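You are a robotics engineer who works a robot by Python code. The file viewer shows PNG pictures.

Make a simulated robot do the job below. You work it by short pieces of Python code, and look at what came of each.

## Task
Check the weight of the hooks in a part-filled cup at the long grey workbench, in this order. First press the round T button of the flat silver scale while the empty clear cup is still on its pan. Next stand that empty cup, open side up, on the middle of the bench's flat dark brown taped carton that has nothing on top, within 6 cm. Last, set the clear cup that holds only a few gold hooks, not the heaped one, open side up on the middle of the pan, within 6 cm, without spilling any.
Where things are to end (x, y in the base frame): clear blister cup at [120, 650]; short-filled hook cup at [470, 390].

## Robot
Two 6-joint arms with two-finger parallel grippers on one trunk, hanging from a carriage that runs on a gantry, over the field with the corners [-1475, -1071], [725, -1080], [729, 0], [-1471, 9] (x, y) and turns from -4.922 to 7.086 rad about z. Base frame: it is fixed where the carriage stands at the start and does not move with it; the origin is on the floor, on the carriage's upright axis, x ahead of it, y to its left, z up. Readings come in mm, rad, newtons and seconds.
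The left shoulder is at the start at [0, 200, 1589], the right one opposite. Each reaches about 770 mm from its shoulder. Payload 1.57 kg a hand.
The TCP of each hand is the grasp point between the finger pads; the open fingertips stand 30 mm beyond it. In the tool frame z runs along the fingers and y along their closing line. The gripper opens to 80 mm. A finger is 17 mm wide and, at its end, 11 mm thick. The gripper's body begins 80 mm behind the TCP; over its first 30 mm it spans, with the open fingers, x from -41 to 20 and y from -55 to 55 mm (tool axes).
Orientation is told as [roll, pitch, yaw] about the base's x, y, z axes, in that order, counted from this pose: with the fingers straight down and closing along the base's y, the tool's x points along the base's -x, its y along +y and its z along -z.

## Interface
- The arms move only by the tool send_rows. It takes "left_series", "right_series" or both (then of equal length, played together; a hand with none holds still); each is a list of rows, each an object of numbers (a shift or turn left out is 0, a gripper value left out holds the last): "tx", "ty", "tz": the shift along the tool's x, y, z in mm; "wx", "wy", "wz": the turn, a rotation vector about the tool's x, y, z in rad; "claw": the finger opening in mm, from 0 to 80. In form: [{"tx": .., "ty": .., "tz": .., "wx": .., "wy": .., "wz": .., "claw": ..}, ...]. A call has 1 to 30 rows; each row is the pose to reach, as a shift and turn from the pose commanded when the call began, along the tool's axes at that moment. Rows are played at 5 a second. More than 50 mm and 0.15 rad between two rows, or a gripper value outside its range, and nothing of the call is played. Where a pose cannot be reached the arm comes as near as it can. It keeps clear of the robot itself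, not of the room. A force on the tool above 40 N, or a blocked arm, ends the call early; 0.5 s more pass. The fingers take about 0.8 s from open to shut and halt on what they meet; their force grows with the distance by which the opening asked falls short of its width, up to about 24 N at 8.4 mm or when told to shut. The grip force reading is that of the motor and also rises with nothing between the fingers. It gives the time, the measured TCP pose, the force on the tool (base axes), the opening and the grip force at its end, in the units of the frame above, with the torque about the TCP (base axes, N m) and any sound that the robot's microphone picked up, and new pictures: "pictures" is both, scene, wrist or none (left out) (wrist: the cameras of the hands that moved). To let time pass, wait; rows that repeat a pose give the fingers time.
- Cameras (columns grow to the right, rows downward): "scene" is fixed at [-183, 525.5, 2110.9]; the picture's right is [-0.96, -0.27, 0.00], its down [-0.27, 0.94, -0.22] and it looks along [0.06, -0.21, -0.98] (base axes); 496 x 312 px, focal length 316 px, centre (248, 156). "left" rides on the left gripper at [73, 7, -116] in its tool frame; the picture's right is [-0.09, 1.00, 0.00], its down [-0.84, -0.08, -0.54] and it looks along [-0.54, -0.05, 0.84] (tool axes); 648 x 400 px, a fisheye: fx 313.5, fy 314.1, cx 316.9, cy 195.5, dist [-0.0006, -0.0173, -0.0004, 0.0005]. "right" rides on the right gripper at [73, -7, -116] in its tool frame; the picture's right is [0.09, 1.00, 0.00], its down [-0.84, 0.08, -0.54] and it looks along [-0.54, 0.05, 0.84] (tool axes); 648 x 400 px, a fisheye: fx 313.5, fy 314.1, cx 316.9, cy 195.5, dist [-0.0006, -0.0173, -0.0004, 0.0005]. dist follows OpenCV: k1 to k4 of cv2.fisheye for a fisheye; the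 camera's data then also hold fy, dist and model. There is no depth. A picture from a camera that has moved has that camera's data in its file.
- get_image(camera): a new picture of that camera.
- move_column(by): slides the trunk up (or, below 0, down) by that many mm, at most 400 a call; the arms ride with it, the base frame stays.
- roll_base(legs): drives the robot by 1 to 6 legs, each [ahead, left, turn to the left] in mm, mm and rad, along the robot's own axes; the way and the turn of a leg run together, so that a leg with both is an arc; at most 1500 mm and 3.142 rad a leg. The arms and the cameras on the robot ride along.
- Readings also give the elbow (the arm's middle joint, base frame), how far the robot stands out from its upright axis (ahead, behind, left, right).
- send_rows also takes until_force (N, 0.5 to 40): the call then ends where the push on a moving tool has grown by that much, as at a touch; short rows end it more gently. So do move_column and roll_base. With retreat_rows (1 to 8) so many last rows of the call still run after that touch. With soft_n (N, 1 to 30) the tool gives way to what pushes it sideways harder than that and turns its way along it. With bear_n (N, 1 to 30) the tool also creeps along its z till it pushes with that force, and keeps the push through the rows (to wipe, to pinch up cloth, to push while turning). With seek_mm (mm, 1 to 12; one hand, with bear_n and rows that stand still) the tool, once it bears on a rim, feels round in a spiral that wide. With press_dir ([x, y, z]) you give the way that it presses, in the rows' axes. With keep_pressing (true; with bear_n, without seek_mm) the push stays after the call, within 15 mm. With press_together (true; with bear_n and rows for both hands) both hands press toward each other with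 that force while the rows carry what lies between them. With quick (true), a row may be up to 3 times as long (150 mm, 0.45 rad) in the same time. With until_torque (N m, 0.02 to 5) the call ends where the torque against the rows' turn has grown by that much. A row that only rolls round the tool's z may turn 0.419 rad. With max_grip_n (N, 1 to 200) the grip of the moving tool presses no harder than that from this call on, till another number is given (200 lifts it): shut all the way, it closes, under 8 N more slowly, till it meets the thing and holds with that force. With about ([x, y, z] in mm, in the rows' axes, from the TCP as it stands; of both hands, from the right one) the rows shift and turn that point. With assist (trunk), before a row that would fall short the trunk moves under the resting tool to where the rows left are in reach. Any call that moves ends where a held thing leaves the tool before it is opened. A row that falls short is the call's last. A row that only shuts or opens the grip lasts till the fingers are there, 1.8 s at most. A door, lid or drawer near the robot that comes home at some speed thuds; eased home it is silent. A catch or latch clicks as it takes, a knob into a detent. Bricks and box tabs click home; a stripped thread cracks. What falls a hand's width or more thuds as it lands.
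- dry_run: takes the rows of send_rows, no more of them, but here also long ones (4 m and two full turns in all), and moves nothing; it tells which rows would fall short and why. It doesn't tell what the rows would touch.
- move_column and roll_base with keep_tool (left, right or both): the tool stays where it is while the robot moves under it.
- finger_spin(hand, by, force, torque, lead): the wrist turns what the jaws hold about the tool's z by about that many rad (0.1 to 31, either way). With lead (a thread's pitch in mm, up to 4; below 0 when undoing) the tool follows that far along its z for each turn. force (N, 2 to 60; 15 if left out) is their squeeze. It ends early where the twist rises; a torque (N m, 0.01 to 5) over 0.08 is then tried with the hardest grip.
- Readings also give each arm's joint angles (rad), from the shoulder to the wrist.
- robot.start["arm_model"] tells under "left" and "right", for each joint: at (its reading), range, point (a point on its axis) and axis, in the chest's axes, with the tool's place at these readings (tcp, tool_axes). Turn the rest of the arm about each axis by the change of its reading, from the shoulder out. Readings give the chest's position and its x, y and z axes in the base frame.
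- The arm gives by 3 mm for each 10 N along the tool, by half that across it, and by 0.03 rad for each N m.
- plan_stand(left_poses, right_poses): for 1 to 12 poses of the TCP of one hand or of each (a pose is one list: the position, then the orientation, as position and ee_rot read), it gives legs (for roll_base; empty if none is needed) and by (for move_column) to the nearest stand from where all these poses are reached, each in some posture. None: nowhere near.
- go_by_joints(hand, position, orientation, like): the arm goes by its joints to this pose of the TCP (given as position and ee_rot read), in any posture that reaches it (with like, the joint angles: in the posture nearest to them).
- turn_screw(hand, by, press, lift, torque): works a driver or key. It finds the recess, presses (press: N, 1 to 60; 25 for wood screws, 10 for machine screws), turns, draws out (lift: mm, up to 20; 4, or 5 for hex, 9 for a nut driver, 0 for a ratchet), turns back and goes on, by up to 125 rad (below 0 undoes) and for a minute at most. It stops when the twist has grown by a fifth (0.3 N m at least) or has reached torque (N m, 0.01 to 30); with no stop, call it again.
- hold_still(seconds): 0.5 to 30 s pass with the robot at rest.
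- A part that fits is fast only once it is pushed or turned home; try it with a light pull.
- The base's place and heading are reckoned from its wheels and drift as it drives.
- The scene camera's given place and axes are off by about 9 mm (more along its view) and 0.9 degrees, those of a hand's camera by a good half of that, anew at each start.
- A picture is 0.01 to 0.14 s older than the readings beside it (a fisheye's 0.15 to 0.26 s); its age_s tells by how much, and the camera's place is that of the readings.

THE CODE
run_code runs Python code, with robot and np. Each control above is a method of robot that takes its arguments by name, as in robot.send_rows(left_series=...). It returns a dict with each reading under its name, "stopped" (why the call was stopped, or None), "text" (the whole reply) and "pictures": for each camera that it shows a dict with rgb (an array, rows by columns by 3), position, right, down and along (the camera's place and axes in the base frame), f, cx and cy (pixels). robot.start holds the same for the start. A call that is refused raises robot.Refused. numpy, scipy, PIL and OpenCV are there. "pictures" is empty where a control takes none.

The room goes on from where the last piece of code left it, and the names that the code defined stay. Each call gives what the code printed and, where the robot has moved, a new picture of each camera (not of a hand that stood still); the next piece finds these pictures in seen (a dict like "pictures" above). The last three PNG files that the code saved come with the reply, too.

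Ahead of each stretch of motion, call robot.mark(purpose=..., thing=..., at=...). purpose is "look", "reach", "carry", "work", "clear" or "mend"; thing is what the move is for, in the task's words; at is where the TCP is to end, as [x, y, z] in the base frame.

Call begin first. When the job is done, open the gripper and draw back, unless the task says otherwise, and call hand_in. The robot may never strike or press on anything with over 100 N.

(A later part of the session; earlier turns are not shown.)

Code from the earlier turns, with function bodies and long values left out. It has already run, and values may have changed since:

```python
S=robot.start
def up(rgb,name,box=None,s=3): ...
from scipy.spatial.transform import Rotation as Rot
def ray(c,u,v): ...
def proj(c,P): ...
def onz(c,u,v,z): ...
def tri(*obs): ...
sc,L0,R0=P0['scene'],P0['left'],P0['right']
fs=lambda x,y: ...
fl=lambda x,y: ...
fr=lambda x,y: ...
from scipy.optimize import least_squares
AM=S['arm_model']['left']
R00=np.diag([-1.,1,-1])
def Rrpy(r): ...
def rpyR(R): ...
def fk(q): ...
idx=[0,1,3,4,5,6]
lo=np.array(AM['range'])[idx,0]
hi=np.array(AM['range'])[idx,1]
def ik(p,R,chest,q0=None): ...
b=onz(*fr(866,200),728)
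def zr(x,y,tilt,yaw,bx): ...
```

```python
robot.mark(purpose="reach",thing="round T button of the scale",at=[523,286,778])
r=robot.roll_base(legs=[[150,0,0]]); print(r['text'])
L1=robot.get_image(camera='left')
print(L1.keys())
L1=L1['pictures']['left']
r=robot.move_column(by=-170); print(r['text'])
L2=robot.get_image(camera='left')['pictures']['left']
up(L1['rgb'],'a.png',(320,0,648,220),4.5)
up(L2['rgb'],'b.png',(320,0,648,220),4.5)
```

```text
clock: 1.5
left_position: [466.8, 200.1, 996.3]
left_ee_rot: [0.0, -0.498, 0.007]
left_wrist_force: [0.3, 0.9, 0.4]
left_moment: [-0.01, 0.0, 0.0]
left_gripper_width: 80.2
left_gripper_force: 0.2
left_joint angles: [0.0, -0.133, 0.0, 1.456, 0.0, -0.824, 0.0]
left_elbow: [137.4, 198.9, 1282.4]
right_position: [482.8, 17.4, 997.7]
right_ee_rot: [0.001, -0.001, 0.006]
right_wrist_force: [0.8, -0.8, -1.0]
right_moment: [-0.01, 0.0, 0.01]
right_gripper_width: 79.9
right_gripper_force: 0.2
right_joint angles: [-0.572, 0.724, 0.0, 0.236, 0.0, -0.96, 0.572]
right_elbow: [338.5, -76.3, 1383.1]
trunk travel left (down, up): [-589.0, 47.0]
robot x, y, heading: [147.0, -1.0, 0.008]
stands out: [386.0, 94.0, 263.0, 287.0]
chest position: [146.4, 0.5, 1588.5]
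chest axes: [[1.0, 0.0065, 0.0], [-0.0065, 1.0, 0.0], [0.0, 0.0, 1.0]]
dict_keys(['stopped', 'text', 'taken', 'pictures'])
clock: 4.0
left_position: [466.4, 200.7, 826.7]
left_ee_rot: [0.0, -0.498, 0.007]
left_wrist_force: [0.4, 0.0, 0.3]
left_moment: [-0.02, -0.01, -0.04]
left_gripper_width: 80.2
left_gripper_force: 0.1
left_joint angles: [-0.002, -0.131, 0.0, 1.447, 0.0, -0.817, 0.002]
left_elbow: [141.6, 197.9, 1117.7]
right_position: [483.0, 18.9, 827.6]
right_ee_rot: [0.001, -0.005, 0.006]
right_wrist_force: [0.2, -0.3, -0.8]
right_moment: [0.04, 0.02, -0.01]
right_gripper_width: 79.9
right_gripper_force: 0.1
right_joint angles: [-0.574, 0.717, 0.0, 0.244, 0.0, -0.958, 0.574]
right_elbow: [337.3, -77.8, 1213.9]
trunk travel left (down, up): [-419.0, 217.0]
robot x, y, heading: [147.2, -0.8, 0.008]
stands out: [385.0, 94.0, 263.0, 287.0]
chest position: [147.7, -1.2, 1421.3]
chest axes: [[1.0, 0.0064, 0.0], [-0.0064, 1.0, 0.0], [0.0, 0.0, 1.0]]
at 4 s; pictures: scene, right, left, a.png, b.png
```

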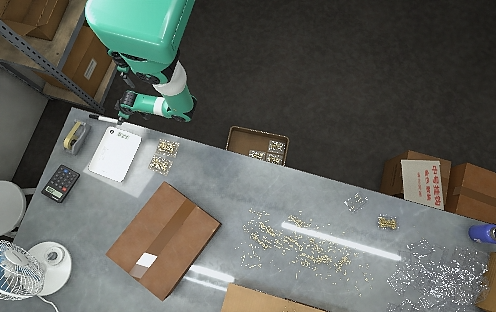

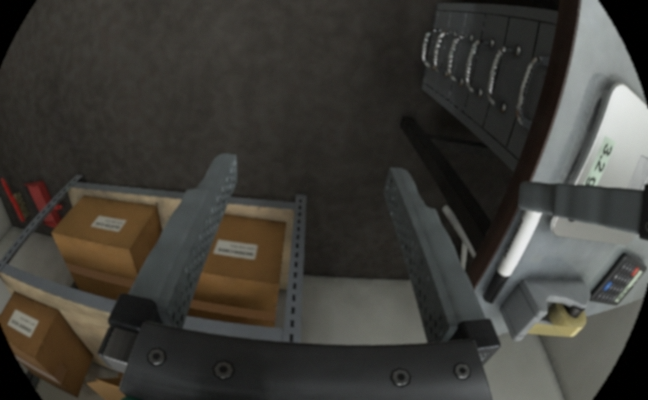

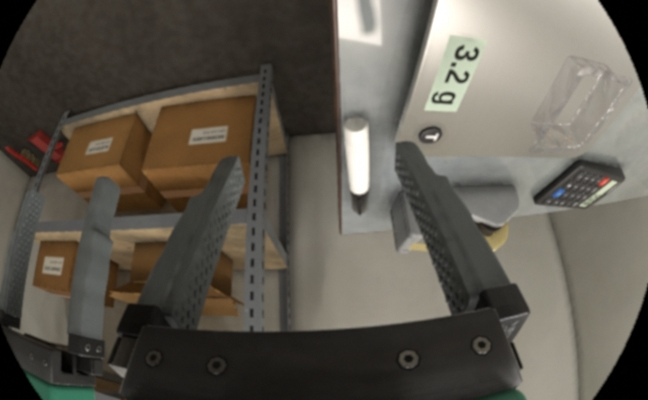

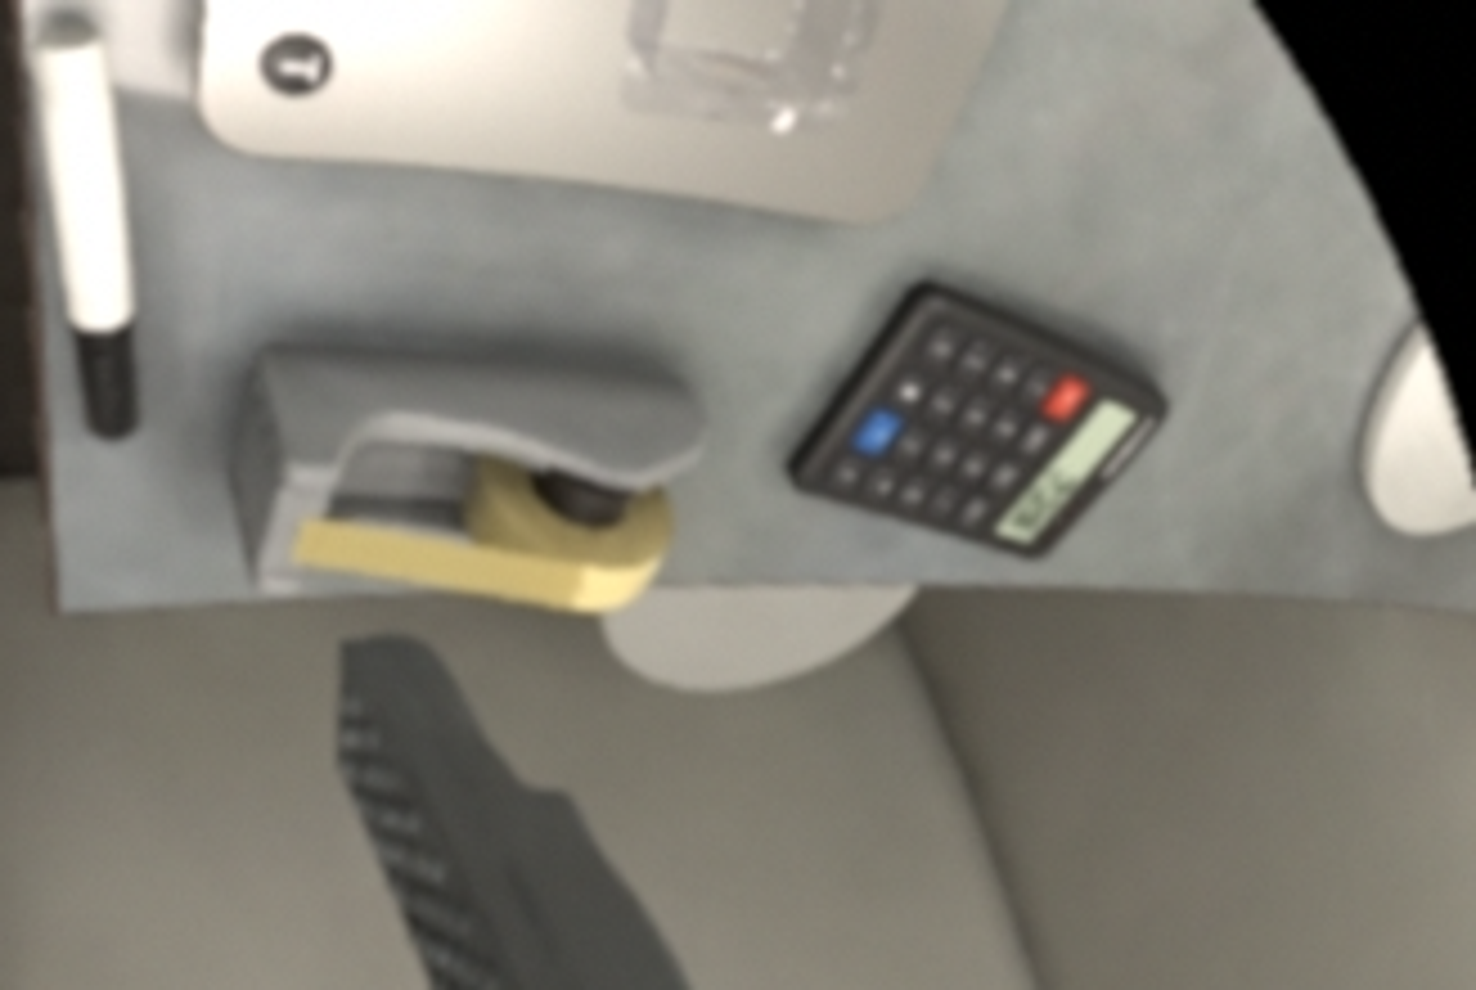

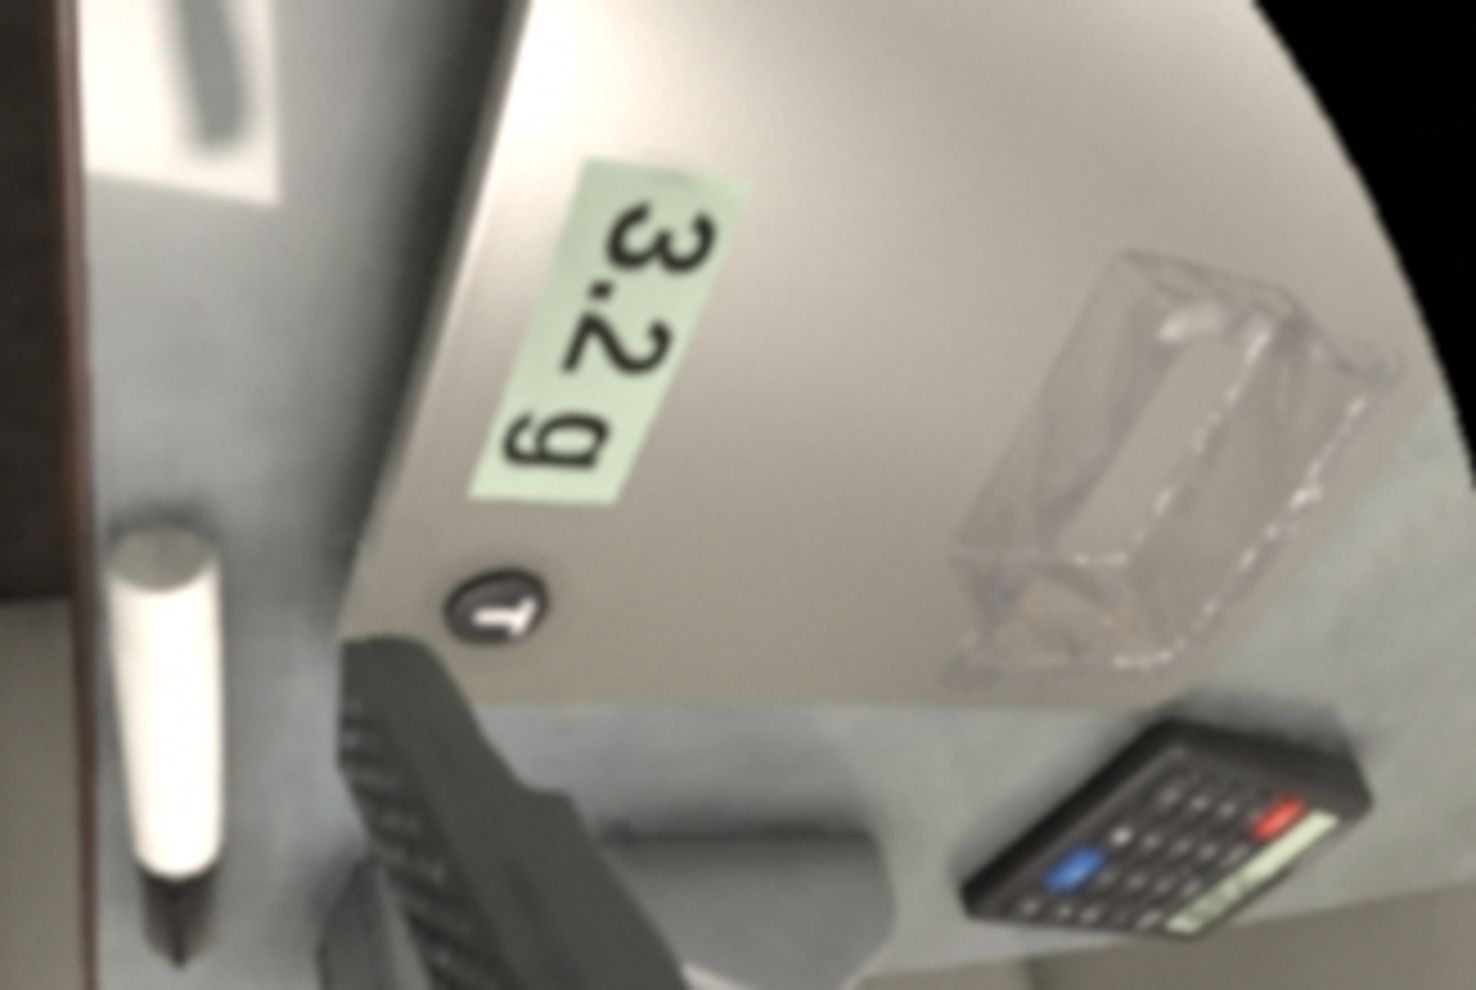

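```python
g=lambda c,x,y:(c,320+x/4.5-.5,y/4.5-.5)
print('button',tri(g(L0,270,480),g(L1,297,64),g(L2,498,607)),tri(g(L1,297,64),g(L2,498,607)),tri(g(L0,270,480),g(L2,498,607)))
print('red',tri(g(L0,921,638),g(L1,1066,397),g(L2,1277,818)))
print('blue',tri(g(L0,750,677),g(L1,877,431),g(L2,1075,868)))
print('corner',tri(g(L0,82,817),g(L1,60,611),(L2,341,234)))
for a,b in (((266,262),(587,158)),((352,266),(752,182)),((241,421),(467,496)),((322,424),(614,505))):
    print('disp',tri(g(L0,*a),g(L2,*b)))
h=lambda x,y:(L0,420+x/12-.5,40+y/12-.5)
print('cup flange near-left',tri(h(350,235),g(L2,1120,250)))
print('cup flange far-x,-y',tri(h(180,865),g(L1,622,108),g(L2,940,682)))
print('cup flange near +y',tri(h(880,325),g(L2,1408,368)))
def tcp(r): return np.array(r['left_position']),Rrpy(r['left_ee_rot'])
p,R=tcp(r)
for y in (-51,-40,40,51):
  for x in (-8.5,8.5): print(x,y,proj(L2,p+R@[x,y,30]))
up(L2['rgb'],'a.png',(190,120,470,260),5)
up(L2['rgb'],'b.png',(515,45,645,165),9)
```

```text
button (array([514.4, 281.1, 761.4]), [1.1, 0.9, 1.0]) (array([514.3, 281. , 762.4]), [0.7, 0.7]) (array([511. , 279.5, 764.3]), [0.8, 0.8])
red (array([618.1, 579.1, 757. ]), [2.0, 1.7, 2.3])
blue (array([644.2, 502. , 754.6]), [1.3, 1.5, 1.0])
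corner (array([741.2, 218.2, 741.3]), [1.5, 1.0, 1.1])
disp (array([431. , 274.7, 760.7]), [1.6, 1.6])
disp (array([433.5, 298.5, 759.7]), [1.2, 1.2])
disp (array([485.6, 269.1, 764.4]), [1.0, 1.0])
disp (array([492.1, 294.8, 760.5]), [1.0, 1.0])
cup flange near-left (array([435.2, 366.7, 758.2]), [1.7, 1.7])
cup flange far-x,-y (array([511.6, 357. , 780.2]), [2.6, 1.5, 1.4])
cup flange near +y (array([426.7, 419.5, 780.7]), [2.0, 2.0])
-8.5 -51 [225.64 180.46]
8.5 -51 [218.45 153.06]
-8.5 -40 [244.29 178.68]
8.5 -40 [237.82 150.77]
-8.5 40 [390.79 166.69]
8.5 40 [391.36 137.52]
-8.5 51 [410.34 165.35]
8.5 51 [411.82 136.41]
at 4 s; pictures: a.png, b.png
```

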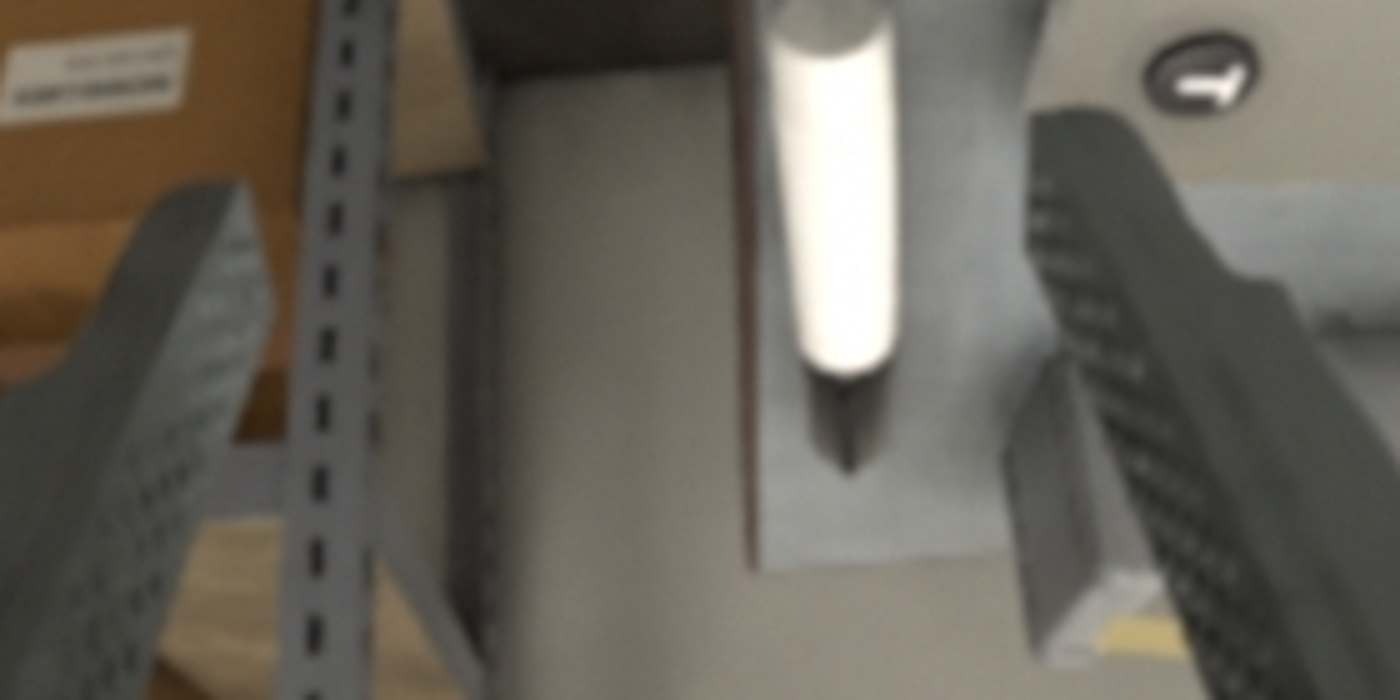

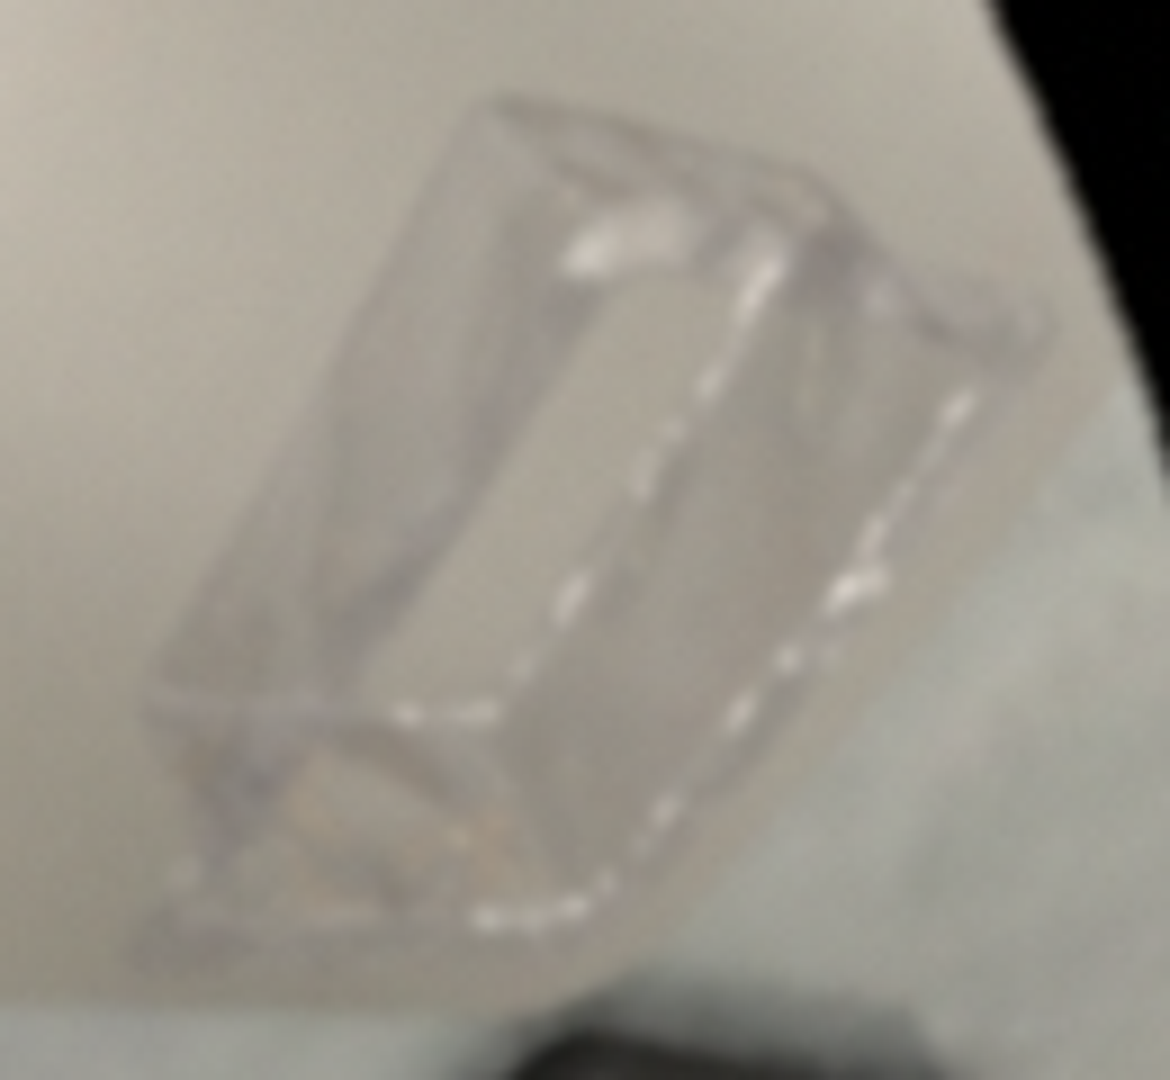

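```python
from scipy.spatial.transform import Slerp
from scipy.interpolate import CubicSpline
last=r
def rows_to(poses,ref=None):
    p0,R0_=tcp(last) if ref is None else ref
    out=[]
    for p,R,c in poses:
        t=R0_.T@(np.array(p)-p0); w=Rot.from_matrix(R0_.T@R).as_rotvec()
        d=dict(tx=t[0],ty=t[1],tz=t[2],wx=w[0],wy=w[1],wz=w[2])
        if c is not None: d['claw']=c
        out.append({k:round(float(v),4) for k,v in d.items()})
    return out
def ease(s): return s*s*(3-2*s)
def path(way,R1=None,n=6,claw=None,start=None,rot_span=(0,1),claw_span=(0,1),e=ease):
    p0,Ra=tcp(last) if start is None else start
    pts=np.array([p0]+[np.array(w,float) for w in way])
    # Bezier through control points, resampled by arc length
    from math import comb
    u=np.linspace(0,1,400);m=len(pts)-1
    C=sum(comb(m,i)*(u**i*(1-u)**(m-i))[:,None]*pts[i] for i in range(m+1))
    a=np.r_[0,np.cumsum(np.linalg.norm(np.diff(C,axis=0),axis=1))]; a=a/max(a[-1],1e-9)
    R1=Ra if R1 is None else R1
    sl=Slerp([0,1],Rot.from_matrix([Ra,R1])); out=[]
    for i in range(1,n+1):
        s=e(i/n); p=np.array([np.interp(s,a,C[:,k]) for k in range(3)])
        sr=np.clip((s-rot_span[0])/(rot_span[1]-rot_span[0]),0,1)
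        c=None
        if claw is not None:
            sc_=np.clip((i/n-claw_span[0])/(claw_span[1]-claw_span[0]),0,1); c=claw[0]+(claw[1]-claw[0])*sc_
        out.append((p,sl(sr).as_matrix(),c))
    return out
def go(poses,**kw):
    global last
    last=robot.send_rows(left_series=rows_to(poses),**kw); show(last); return last
def show(r):
    print('stopped',r['stopped'],'| t',r['clock'],'pos',r['left_position'],'rot',r['left_ee_rot'],'F',r['left_wrist_force'],'w',r['left_gripper_width'],'gf',r['left_gripper_force'],'q',r['left_joint angles'],'chest',r['chest position'])
    ex=[l for l in r['text'].split('\n') if not any(l.startswith(k) for k in ('left_','right_','clock','trunk','robot x','stands','chest'))]
    if ex: print(ex)
def snap(c='left'): return robot.get_image(camera=c)['pictures'][c]
Rb=Rrpy([0,-0.45,0.0])
ps=path([[490,250,828],[507,281,812]],Rb,n=6,claw=(80,0),claw_span=(0,0.8))
print(robot.dry_run(left_series=rows_to(ps))['text'])
robot.mark(purpose="reach",thing="round T button of the scale",at=[507,281,812])
go(ps)
L3=snap(); r3=last
up(L3['rgb'],'a.png',(240,60,400,220),7)
```

```text
every row is in reach
stopped None | t 5.5 pos [507.2, 281.6, 812.4] rot [0.0, -0.452, 0.001] F [0.6, 0.6, -0.8] w 0.2 gf 18.7 q [0.297, 0.101, 0.0, 1.136, 0.18, -0.812, -0.396] chest [147.7, -1.2, 1421.4]
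["left joints allow a turn about the tool's z of: [2.618, -3.316]"]
at 6 s; pictures: scene, left, a.png
```

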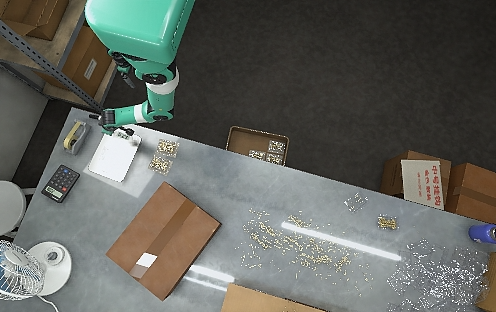

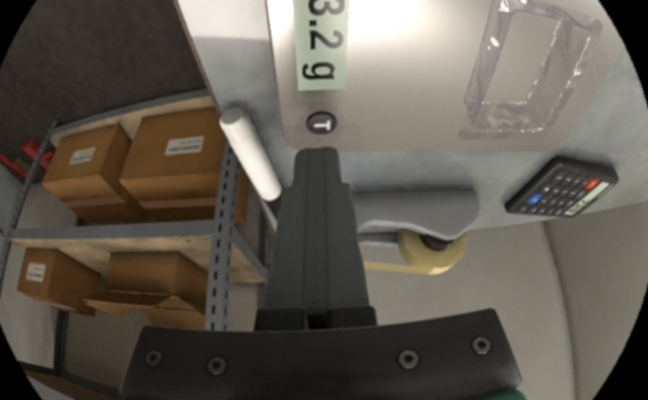

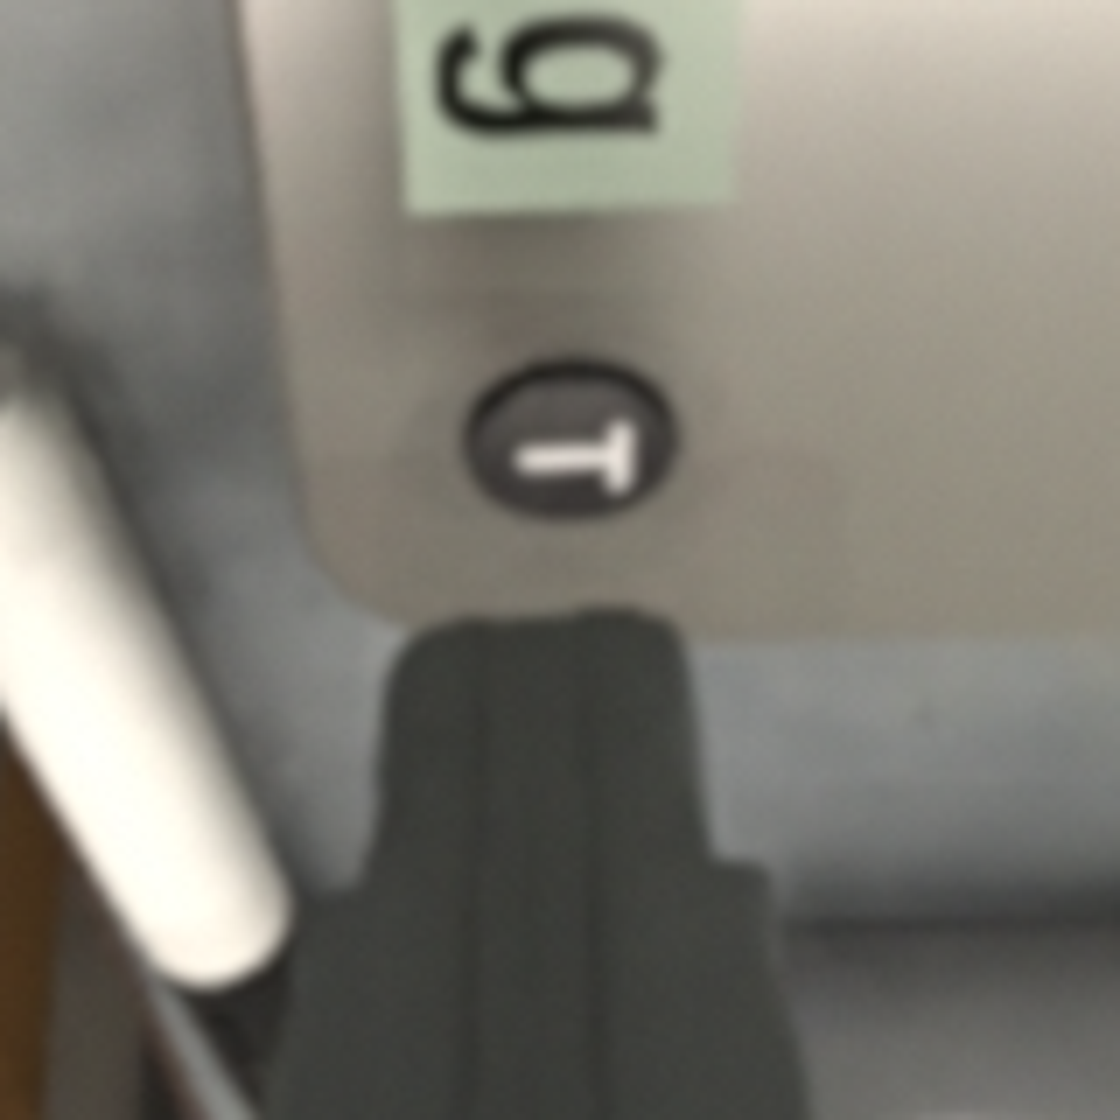

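```python
# tool pose behind a left picture, from the camera's data
Rc_t=None
def camR(c): return np.array([c['right'],c['down'],c['along']]).T
p,R=tcp(r3); Rc_t=R.T@camR(L3); pc_t=R.T@(L3['position']-p); print(pc_t,Rc_t.T)
def corr(c,x):
    Rc=camR(c); Rn=Rc@Rot.from_rotvec(x[3:6]).as_matrix(); d=dict(c)
    d['position']=c['position']+Rc@x[:3]; d['right'],d['down'],d['along']=Rn.T
    return d
k3=lambda x,y:(L3,240+x/7-.5,60+y/7-.5)
obs={'btn':[g(L0,270,480),g(L1,297,64),g(L2,498,609),k3(573,448)],
 'red':[g(L0,921,638),g(L1,1066,397),g(L2,1277,818),(L3,592.5,183.5)],
 'blue':[g(L0,750,677),g(L1,877,431),g(L2,1075,868),(L3,535,199)],
 'corner':[g(L0,82,817),g(L1,60,611),(L2,341.5,233.7)],
 'd1':[g(L0,241,421),g(L2,467,496),k3(407,216)],
 'd2':[g(L0,322,424),g(L2,614,505),k3(737,199)],
 'd3':[g(L0,266,262),g(L2,587,158)],'d4':[g(L0,352,266),g(L2,752,182)]}
toolcam=dict(L3); toolcam['position']=pc_t; toolcam['right'],toolcam['down'],toolcam['along']=Rc_t.T
fing=[([8.5,-40,30],(238.1,155.5)),([-8.5,-40,30],(244.5,181.5)),([8.5,40,30],(395.7,142.5)),([-8.5,40,30],(394.5,169.5)),([8.5,0,30],(240+532/7-.5,60+615/7-.5))]
def BA(obs,x0=None):
    names=list(obs); P=np.array([tri(*obs[n])[0] for n in names])
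    def f(v):
        x=v[:6]; res=[x[:3]/3.5,x[3:6]/0.007]; Q=v[6:].reshape(-1,3)
        for n,q in zip(names,Q):
            for c,u,w in obs[n]: res.append((proj(corr(c,x),q)-[u,w])/1.0)
        for q,uv in fing: res.append((proj(corr(toolcam,x),q)-uv)/1.0)
        return np.concatenate(res)
    s=least_squares(f,np.r_[np.zeros(6),P.ravel()],x_scale=np.r_[1,1,1,.002,.002,.002,np.ones(P.size)])
    print('mount',s.x[:3],np.degrees(s.x[3:6]),'rms',np.sqrt(np.mean(s.fun**2)))
    return s.x[:6],dict(zip(names,s.x[6:].reshape(-1,3)))
X,PP=BA(obs)
for n in PP: print(n,PP[n])
print('tip edge',p+R@[8.5,0,30])
up(L3['rgb'],'a.png',(445,0,625,160),7)
```

```text
[  73.75    6.72 -115.73] [[-0.09  1.   -0.  ]
 [-0.84 -0.08 -0.54]
 [-0.54 -0.05  0.84]]
mount [-2.27 -0.7   2.88] [-0.47  0.74 -0.38] rms 0.731330228411311
btn [523.28 284.26 755.67]
red [618.92 583.4  756.03]
blue [647.33 507.46 752.92]
corner [748.45 222.02 741.38]
d1 [499.45 273.78 753.11]
d2 [499.96 298.48 753.96]
d3 [436.86 276.04 756.24]
d4 [438.64 300.14 755.44]
tip edge [512.66 281.61 781.7 ]
at 6 s; pictures: a.png
```

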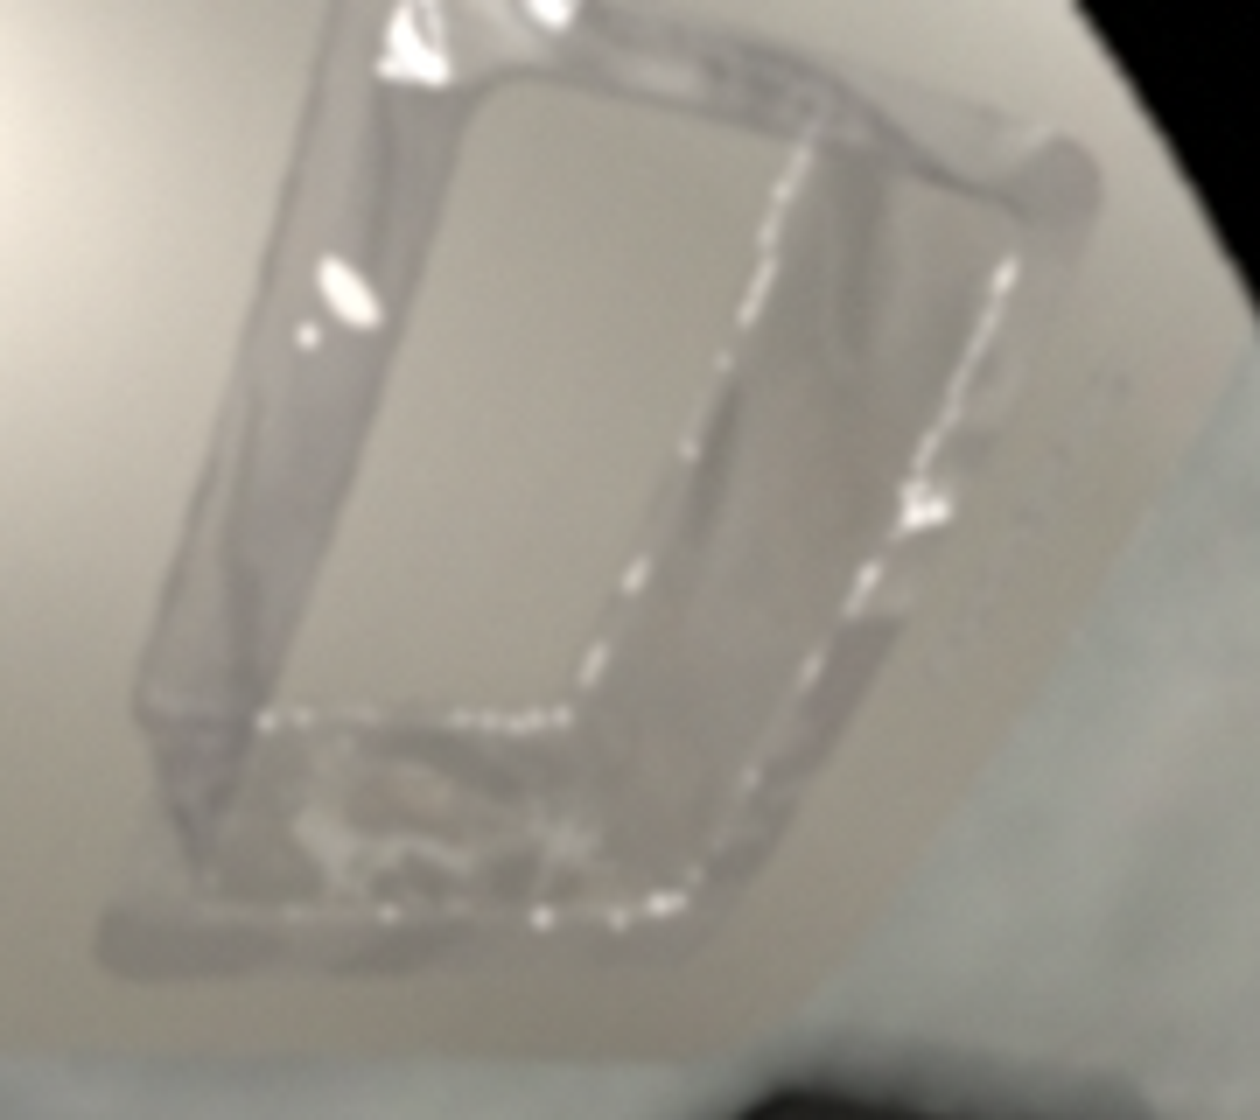

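```python
p,R=tcp(last); R=Rb
off=R@np.array([8.5,0,30])
btn=PP['btn']+[-1,0,0]
a=btn-off   # TCP at the touch
ps=[]
p1=a+[-1.5,0,6]
for s in (0.2,0.45,0.7,0.9,1): ps.append((p+(p1-p)*s,R,0))
for k in range(1,11): ps.append((p1+np.array([min(k,4)*0.375,0,-1.5*k]),R,0))
e=ps[-1][0]
for d in ([-1,0,10],[-4,2,24],[-8,5,32]): ps.append((e+d,R,0))
print(robot.dry_run(left_series=rows_to(ps))['text'])
robot.mark(purpose="work",thing="round T button of the scale",at=[float(v) for v in a.round()])
go(ps,until_force=4.5,retreat_rows=3)
L4=snap(); r4=last
```

```text
every row is in reach
stopped None | t 9.1 pos [507.1, 289.9, 822.5] rot [0.003, -0.452, 0.0] F [0.0, -0.3, -0.1] w 0.2 gf 18.8 q [0.326, 0.096, 0.0, 1.19, 0.185, -0.862, -0.421] chest [147.7, -1.2, 1421.4]
["left joints allow a turn about the tool's z of: [2.443, -3.316]", 'a touch in row 10; it went on from row 16', 'heard: click']
at 9 s; pictures: scene, left
```

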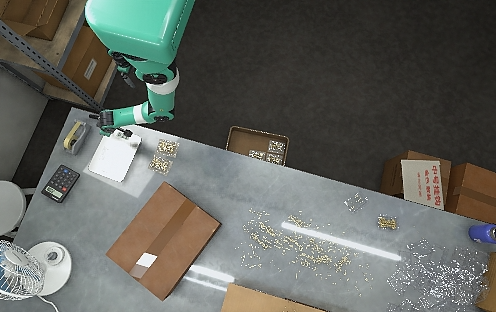

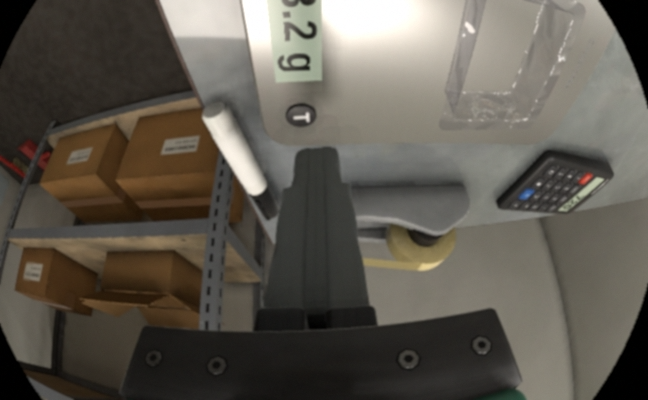

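```python
h_=robot.hold_still(seconds=1.5); show(h_)
L4=snap()
up(L4['rgb'],'a.png',(240,0,620,160),4)
```

```text
stopped None | t 10.6 pos [506.9, 289.7, 822.2] rot [0.003, -0.452, 0.0] F [-0.8, -0.7, 1.1] w 0.2 gf 18.7 q [0.326, 0.096, 0.0, 1.189, 0.185, -0.862, -0.421] chest [147.7, -1.2, 1421.4]
at 11 s; pictures: scene, a.png
```

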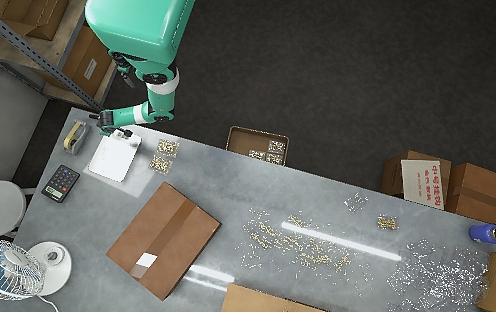

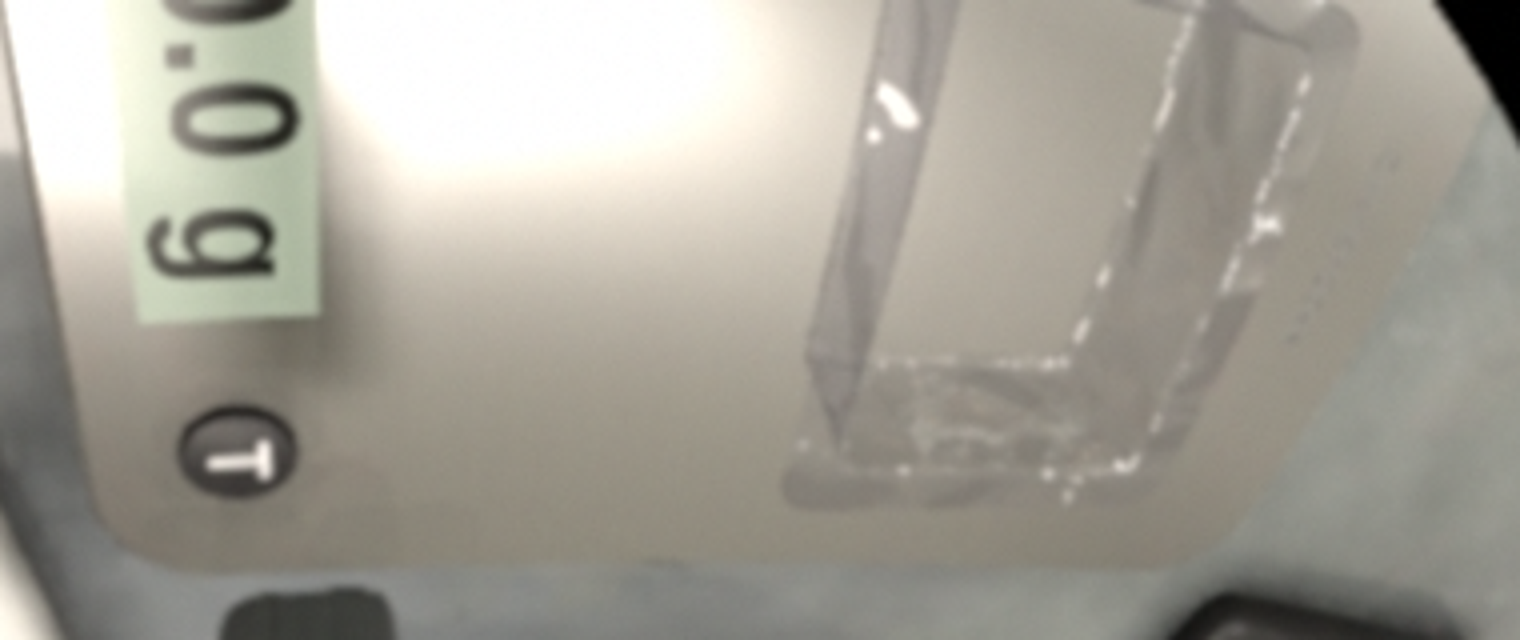

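```python
C0,C1,C2,C3,C4=[corr(c,X) for c in (L0,L1,L2,L3,L4)]
a0=lambda x,y:(C0,420+x/12-.5,40+y/12-.5)
a1=lambda x,y:(C1,320+x/4.5-.5,y/4.5-.5)
a2=lambda x,y:(C2,515+x/9-.5,45+y/9-.5)
a3=lambda x,y:(C3,445+x/7-.5,y/7-.5)
a4=lambda x,y:(C4,240+x/4-.5,y/4-.5)
print('foot far -y',tri(a2(145,700),a3(138,705),a4(808,355)),onz(*a3(138,705),756))
print('foot far +y',tri(a2(500,712),a3(575,715),a4(1070,362),a0(570,690)),onz(*a3(575,715),756))
print('foot near -y',tri(a0(350,235),a2(490,95)),onz(*a2(490,95),756))
print('foot near +y',onz(*a3(830,80),756),onz(*a2(810,175),756))
print('flange far -y',tri(a0(175,872),a1(620,110),a2(128,968),a3(92,978),a4(778,508)))
print('flange far +y',tri(a1(830,132),a3(680,970),a4(1135,503)))
print('flange near +y',tri(a0(885,320),a2(1060,310),a3(1112,150),a4(1365,15)))
print('rim far +y',tri(a0(635,835),a2(585,905),a3(680,903),a4(1135,465)))
for z in (776,780):
    print(z,'edge +y',onz(*a3(903,622),z),onz(*a3(770,860),z),onz(*a3(1095,215),z),'edge -y',onz(*a3(97,930),z),onz(*a3(270,300),z), 'far edge',onz(*a3(150,980),z),onz(*a3(400,972),z),onz(*a3(640,970),z))
```

```text
foot far -y (array([504.2, 364.2, 760.7]), [0.3, 1.5, 1.5]) [507.69 368.43 756.  ]
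foot far +y (array([506.1, 413.7, 757.2]), [1.0, 0.5, 2.6, 1.6]) [506.6  414.93 756.  ]
foot near -y (array([438. , 368.2, 755.8]), [0.6, 0.6]) [438.55 368.47 756.  ]
foot near +y [438.69 412.79 756.  ] [437.7  411.24 756.  ]
flange far -y (array([513.7, 356.4, 781.1]), [1.7, 1.0, 0.6, 0.8, 2.5])
flange far +y (array([513.9, 417.3, 780.6]), [1.4, 0.7, 1.9])
flange near +y (array([428.7, 422.6, 776.3]), [0.5, 0.8, 0.3, 1.1])
rim far +y (array([509.9, 417.2, 776.7]), [0.7, 0.6, 0.9, 1.6])
776 edge +y [475.16 424.72 776.  ] [503.52 425.58 776.  ] [434.19 423.99 776.  ] edge -y [513.18 359.07 776.  ] [455.26 355.29 776.  ] far edge [519.4  365.86 776.  ] [518.85 390.47 776.  ] [518.54 417.98 776.  ]
780 edge +y [472.03 419.48 780.  ] [499.33 420.32 780.  ] [432.61 418.78 780.  ] edge -y [508.62 356.31 780.  ] [452.88 352.67 780.  ] far edge [514.61 362.85 780.  ] [514.07 386.52 780.  ] [513.77 413.   780.  ]
at 11 s; pictures: none, as the robot has not moved
```

```python
sb=lambda x,y:(sc,95+x/8-.5,170+y/8-.5)
for top,bot in (((1003,425),(1019,434)),((540,1053),(612,988))):
    B=onz(*sb(*bot),735)
    zs=np.arange(780,900,2); d=[np.linalg.norm(onz(*sb(*top),z)[:2]-B[:2]) for z in zs]; print('carton top',zs[np.argmin(d)],min(d))
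Rg=Rrpy([0,-0.5,0.0])
ps=path([[480,350,830],[458,390,824]],Rg,n=7,claw=(0,80),claw_span=(0,0.7))
print(robot.dry_run(left_series=rows_to(ps))['text'])
robot.mark(purpose="reach",thing="empty clear cup",at=[467,390,791])
go(ps)
L5=snap(); r5=last
up(L5['rgb'],'a.png',(200,0,440,220),5.5)
```

```text
carton top 840 3.2811287389328956
carton top 876 1.1898222382763806
every row is in reach
stopped None | t 12.3 pos [460.2, 390.4, 821.9] rot [-0.003, -0.499, -0.004] F [-0.1, 0.7, 0.5] w 79.5 gf 0.0 q [0.74, 0.122, 0.0, 1.127, 0.428, -0.92, -0.958] chest [147.7, -1.2, 1421.4]
["left joints allow a turn about the tool's z of: [1.92, -3.84]"]
at 12 s; pictures: scene, left, a.png
```

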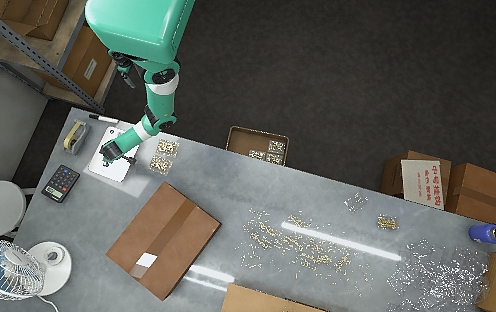

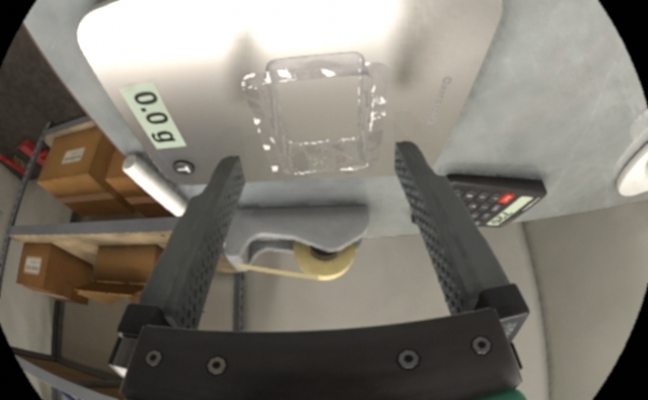

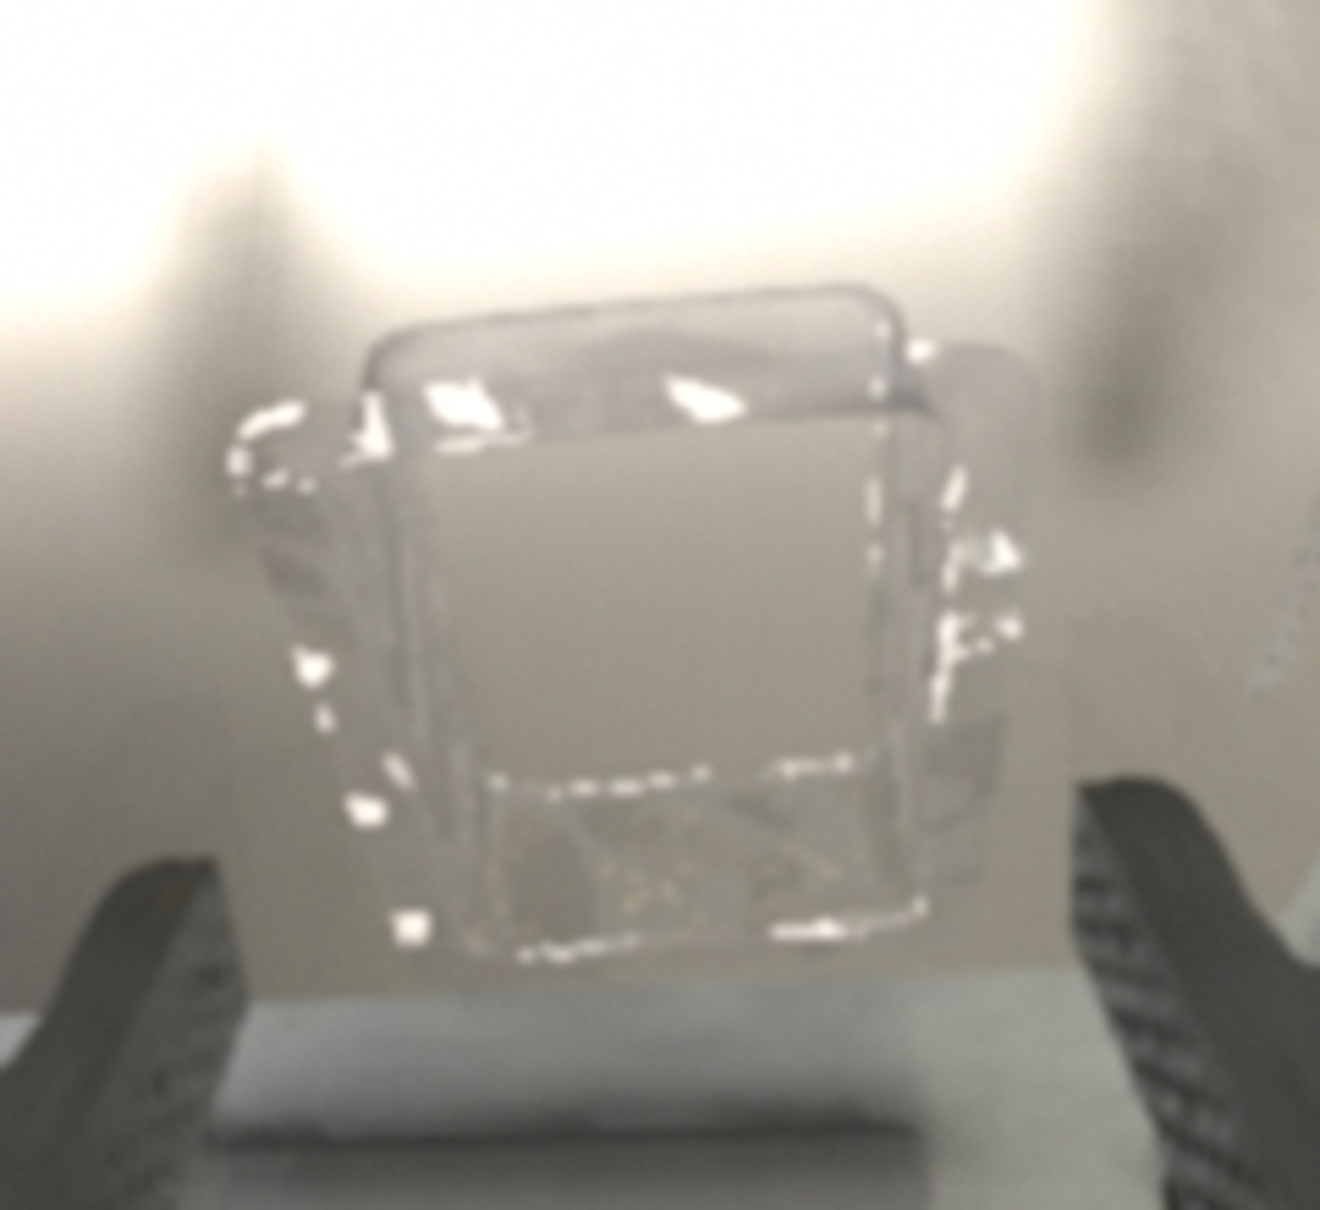

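```python
C5=corr(L5,X); a5=lambda x,y:(C5,200+x/5.5-.5,y/5.5-.5)
z=778
print('-y edge',[onz(*a5(*q),z) for q in ((226,460),(265,570),(318,720),(395,935))])
print('+y edge',[onz(*a5(*q),z) for q in ((1040,400),(1028,555),(1005,720),(978,880))])
print('near edge',[onz(*a5(*q),z) for q in ((300,400),(970,343))],'far',[onz(*a5(*q),z) for q in ((480,990),(900,965))])
print('foot',[onz(*a5(*q),756) for q in ((450,318),(830,286),(365,380),(903,330),(490,785),(860,760))])
print('btn',onz(C5,183.5,168,758), tri((C5,183.5,168),(C3,*k3(573,448)[1:]),(C2,*g(L2,498,609)[1:]),a4(238,456)))
print('flange near +y',tri(a5(1025,358),a3(1095,155),a2(1048,312),a4(1350,15)))
```

```text
-y edge [array([434.94, 357.6 , 778.  ]), array([448.24, 357.73, 778.  ]), array([469.26, 357.8 , 778.  ]), array([508.17, 357.83, 778.  ])]
+y edge [array([435.77, 424.48, 778.  ]), array([454.05, 425.16, 778.  ]), array([477.4 , 425.19, 778.  ]), array([505.72, 424.89, 778.  ])]
near edge [array([429.69, 365.1 , 778.  ]), array([429.54, 418.26, 778.  ])] far [array([521.74, 365.67, 778.  ]), array([523.05, 416.84, 778.  ])]
foot [array([439.38, 374.93, 756.  ]), array([439.28, 409.69, 756.  ]), array([445.54, 365.82, 756.  ]), array([444.89, 416.58, 756.  ]), array([509.83, 368.54, 756.  ]), array([510.44, 413.93, 756.  ])]
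btn [524.83 283.89 758.  ] (array([523.6, 283.3, 757.1]), [1.7, 2.2, 0.3, 2.3])
flange near +y (array([430.5, 422.1, 775.8]), [2.2, 1.0, 0.9, 1.9])
at 12 s; pictures: none, as the robot has not moved
```

```python
G=np.array([469,391.3,791.5])
ps=path([G],Rg,n=6,claw=(80,80))
print(robot.dry_run(left_series=rows_to(ps))['text'])
robot.mark(purpose="reach",thing="empty clear cup",at=[469,391,791])
go(ps,until_force=5)
if last['stopped'] is None and 'touch' not in last['text']:
    L6=snap()
    last=robot.send_rows(left_series=[{'claw':0}],max_grip_n=3); show(last)
    L7=snap()
    up(L6['rgb'],'a.png',(190,40,450,260),4.5)
    up(L7['rgb'],'b.png',(190,40,450,260),4.5)
```

```text
every row is in reach
stopped None | t 14.4 pos [469.1, 390.7, 792.8] rot [-0.003, -0.496, 0.004] F [0.0, -0.1, 0.2] w 79.5 gf 0.0 q [0.721, 0.218, 0.0, 0.85, 0.489, -0.745, -1.033] chest [147.6, -1.2, 1421.4]
["left joints allow a turn about the tool's z of: [1.92, -4.014]"]
stopped None | t 17.4 pos [469.2, 390.8, 792.8] rot [-0.003, -0.496, 0.004] F [0.1, -0.4, 0.0] w 63.8 gf 1.4 q [0.721, 0.218, 0.0, 0.85, 0.487, -0.745, -1.031] chest [147.7, -1.2, 1421.4]
["left joints allow a turn about the tool's z of: [1.92, -4.014]"]
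at 17 s; pictures: scene, left, a.png, b.png
```

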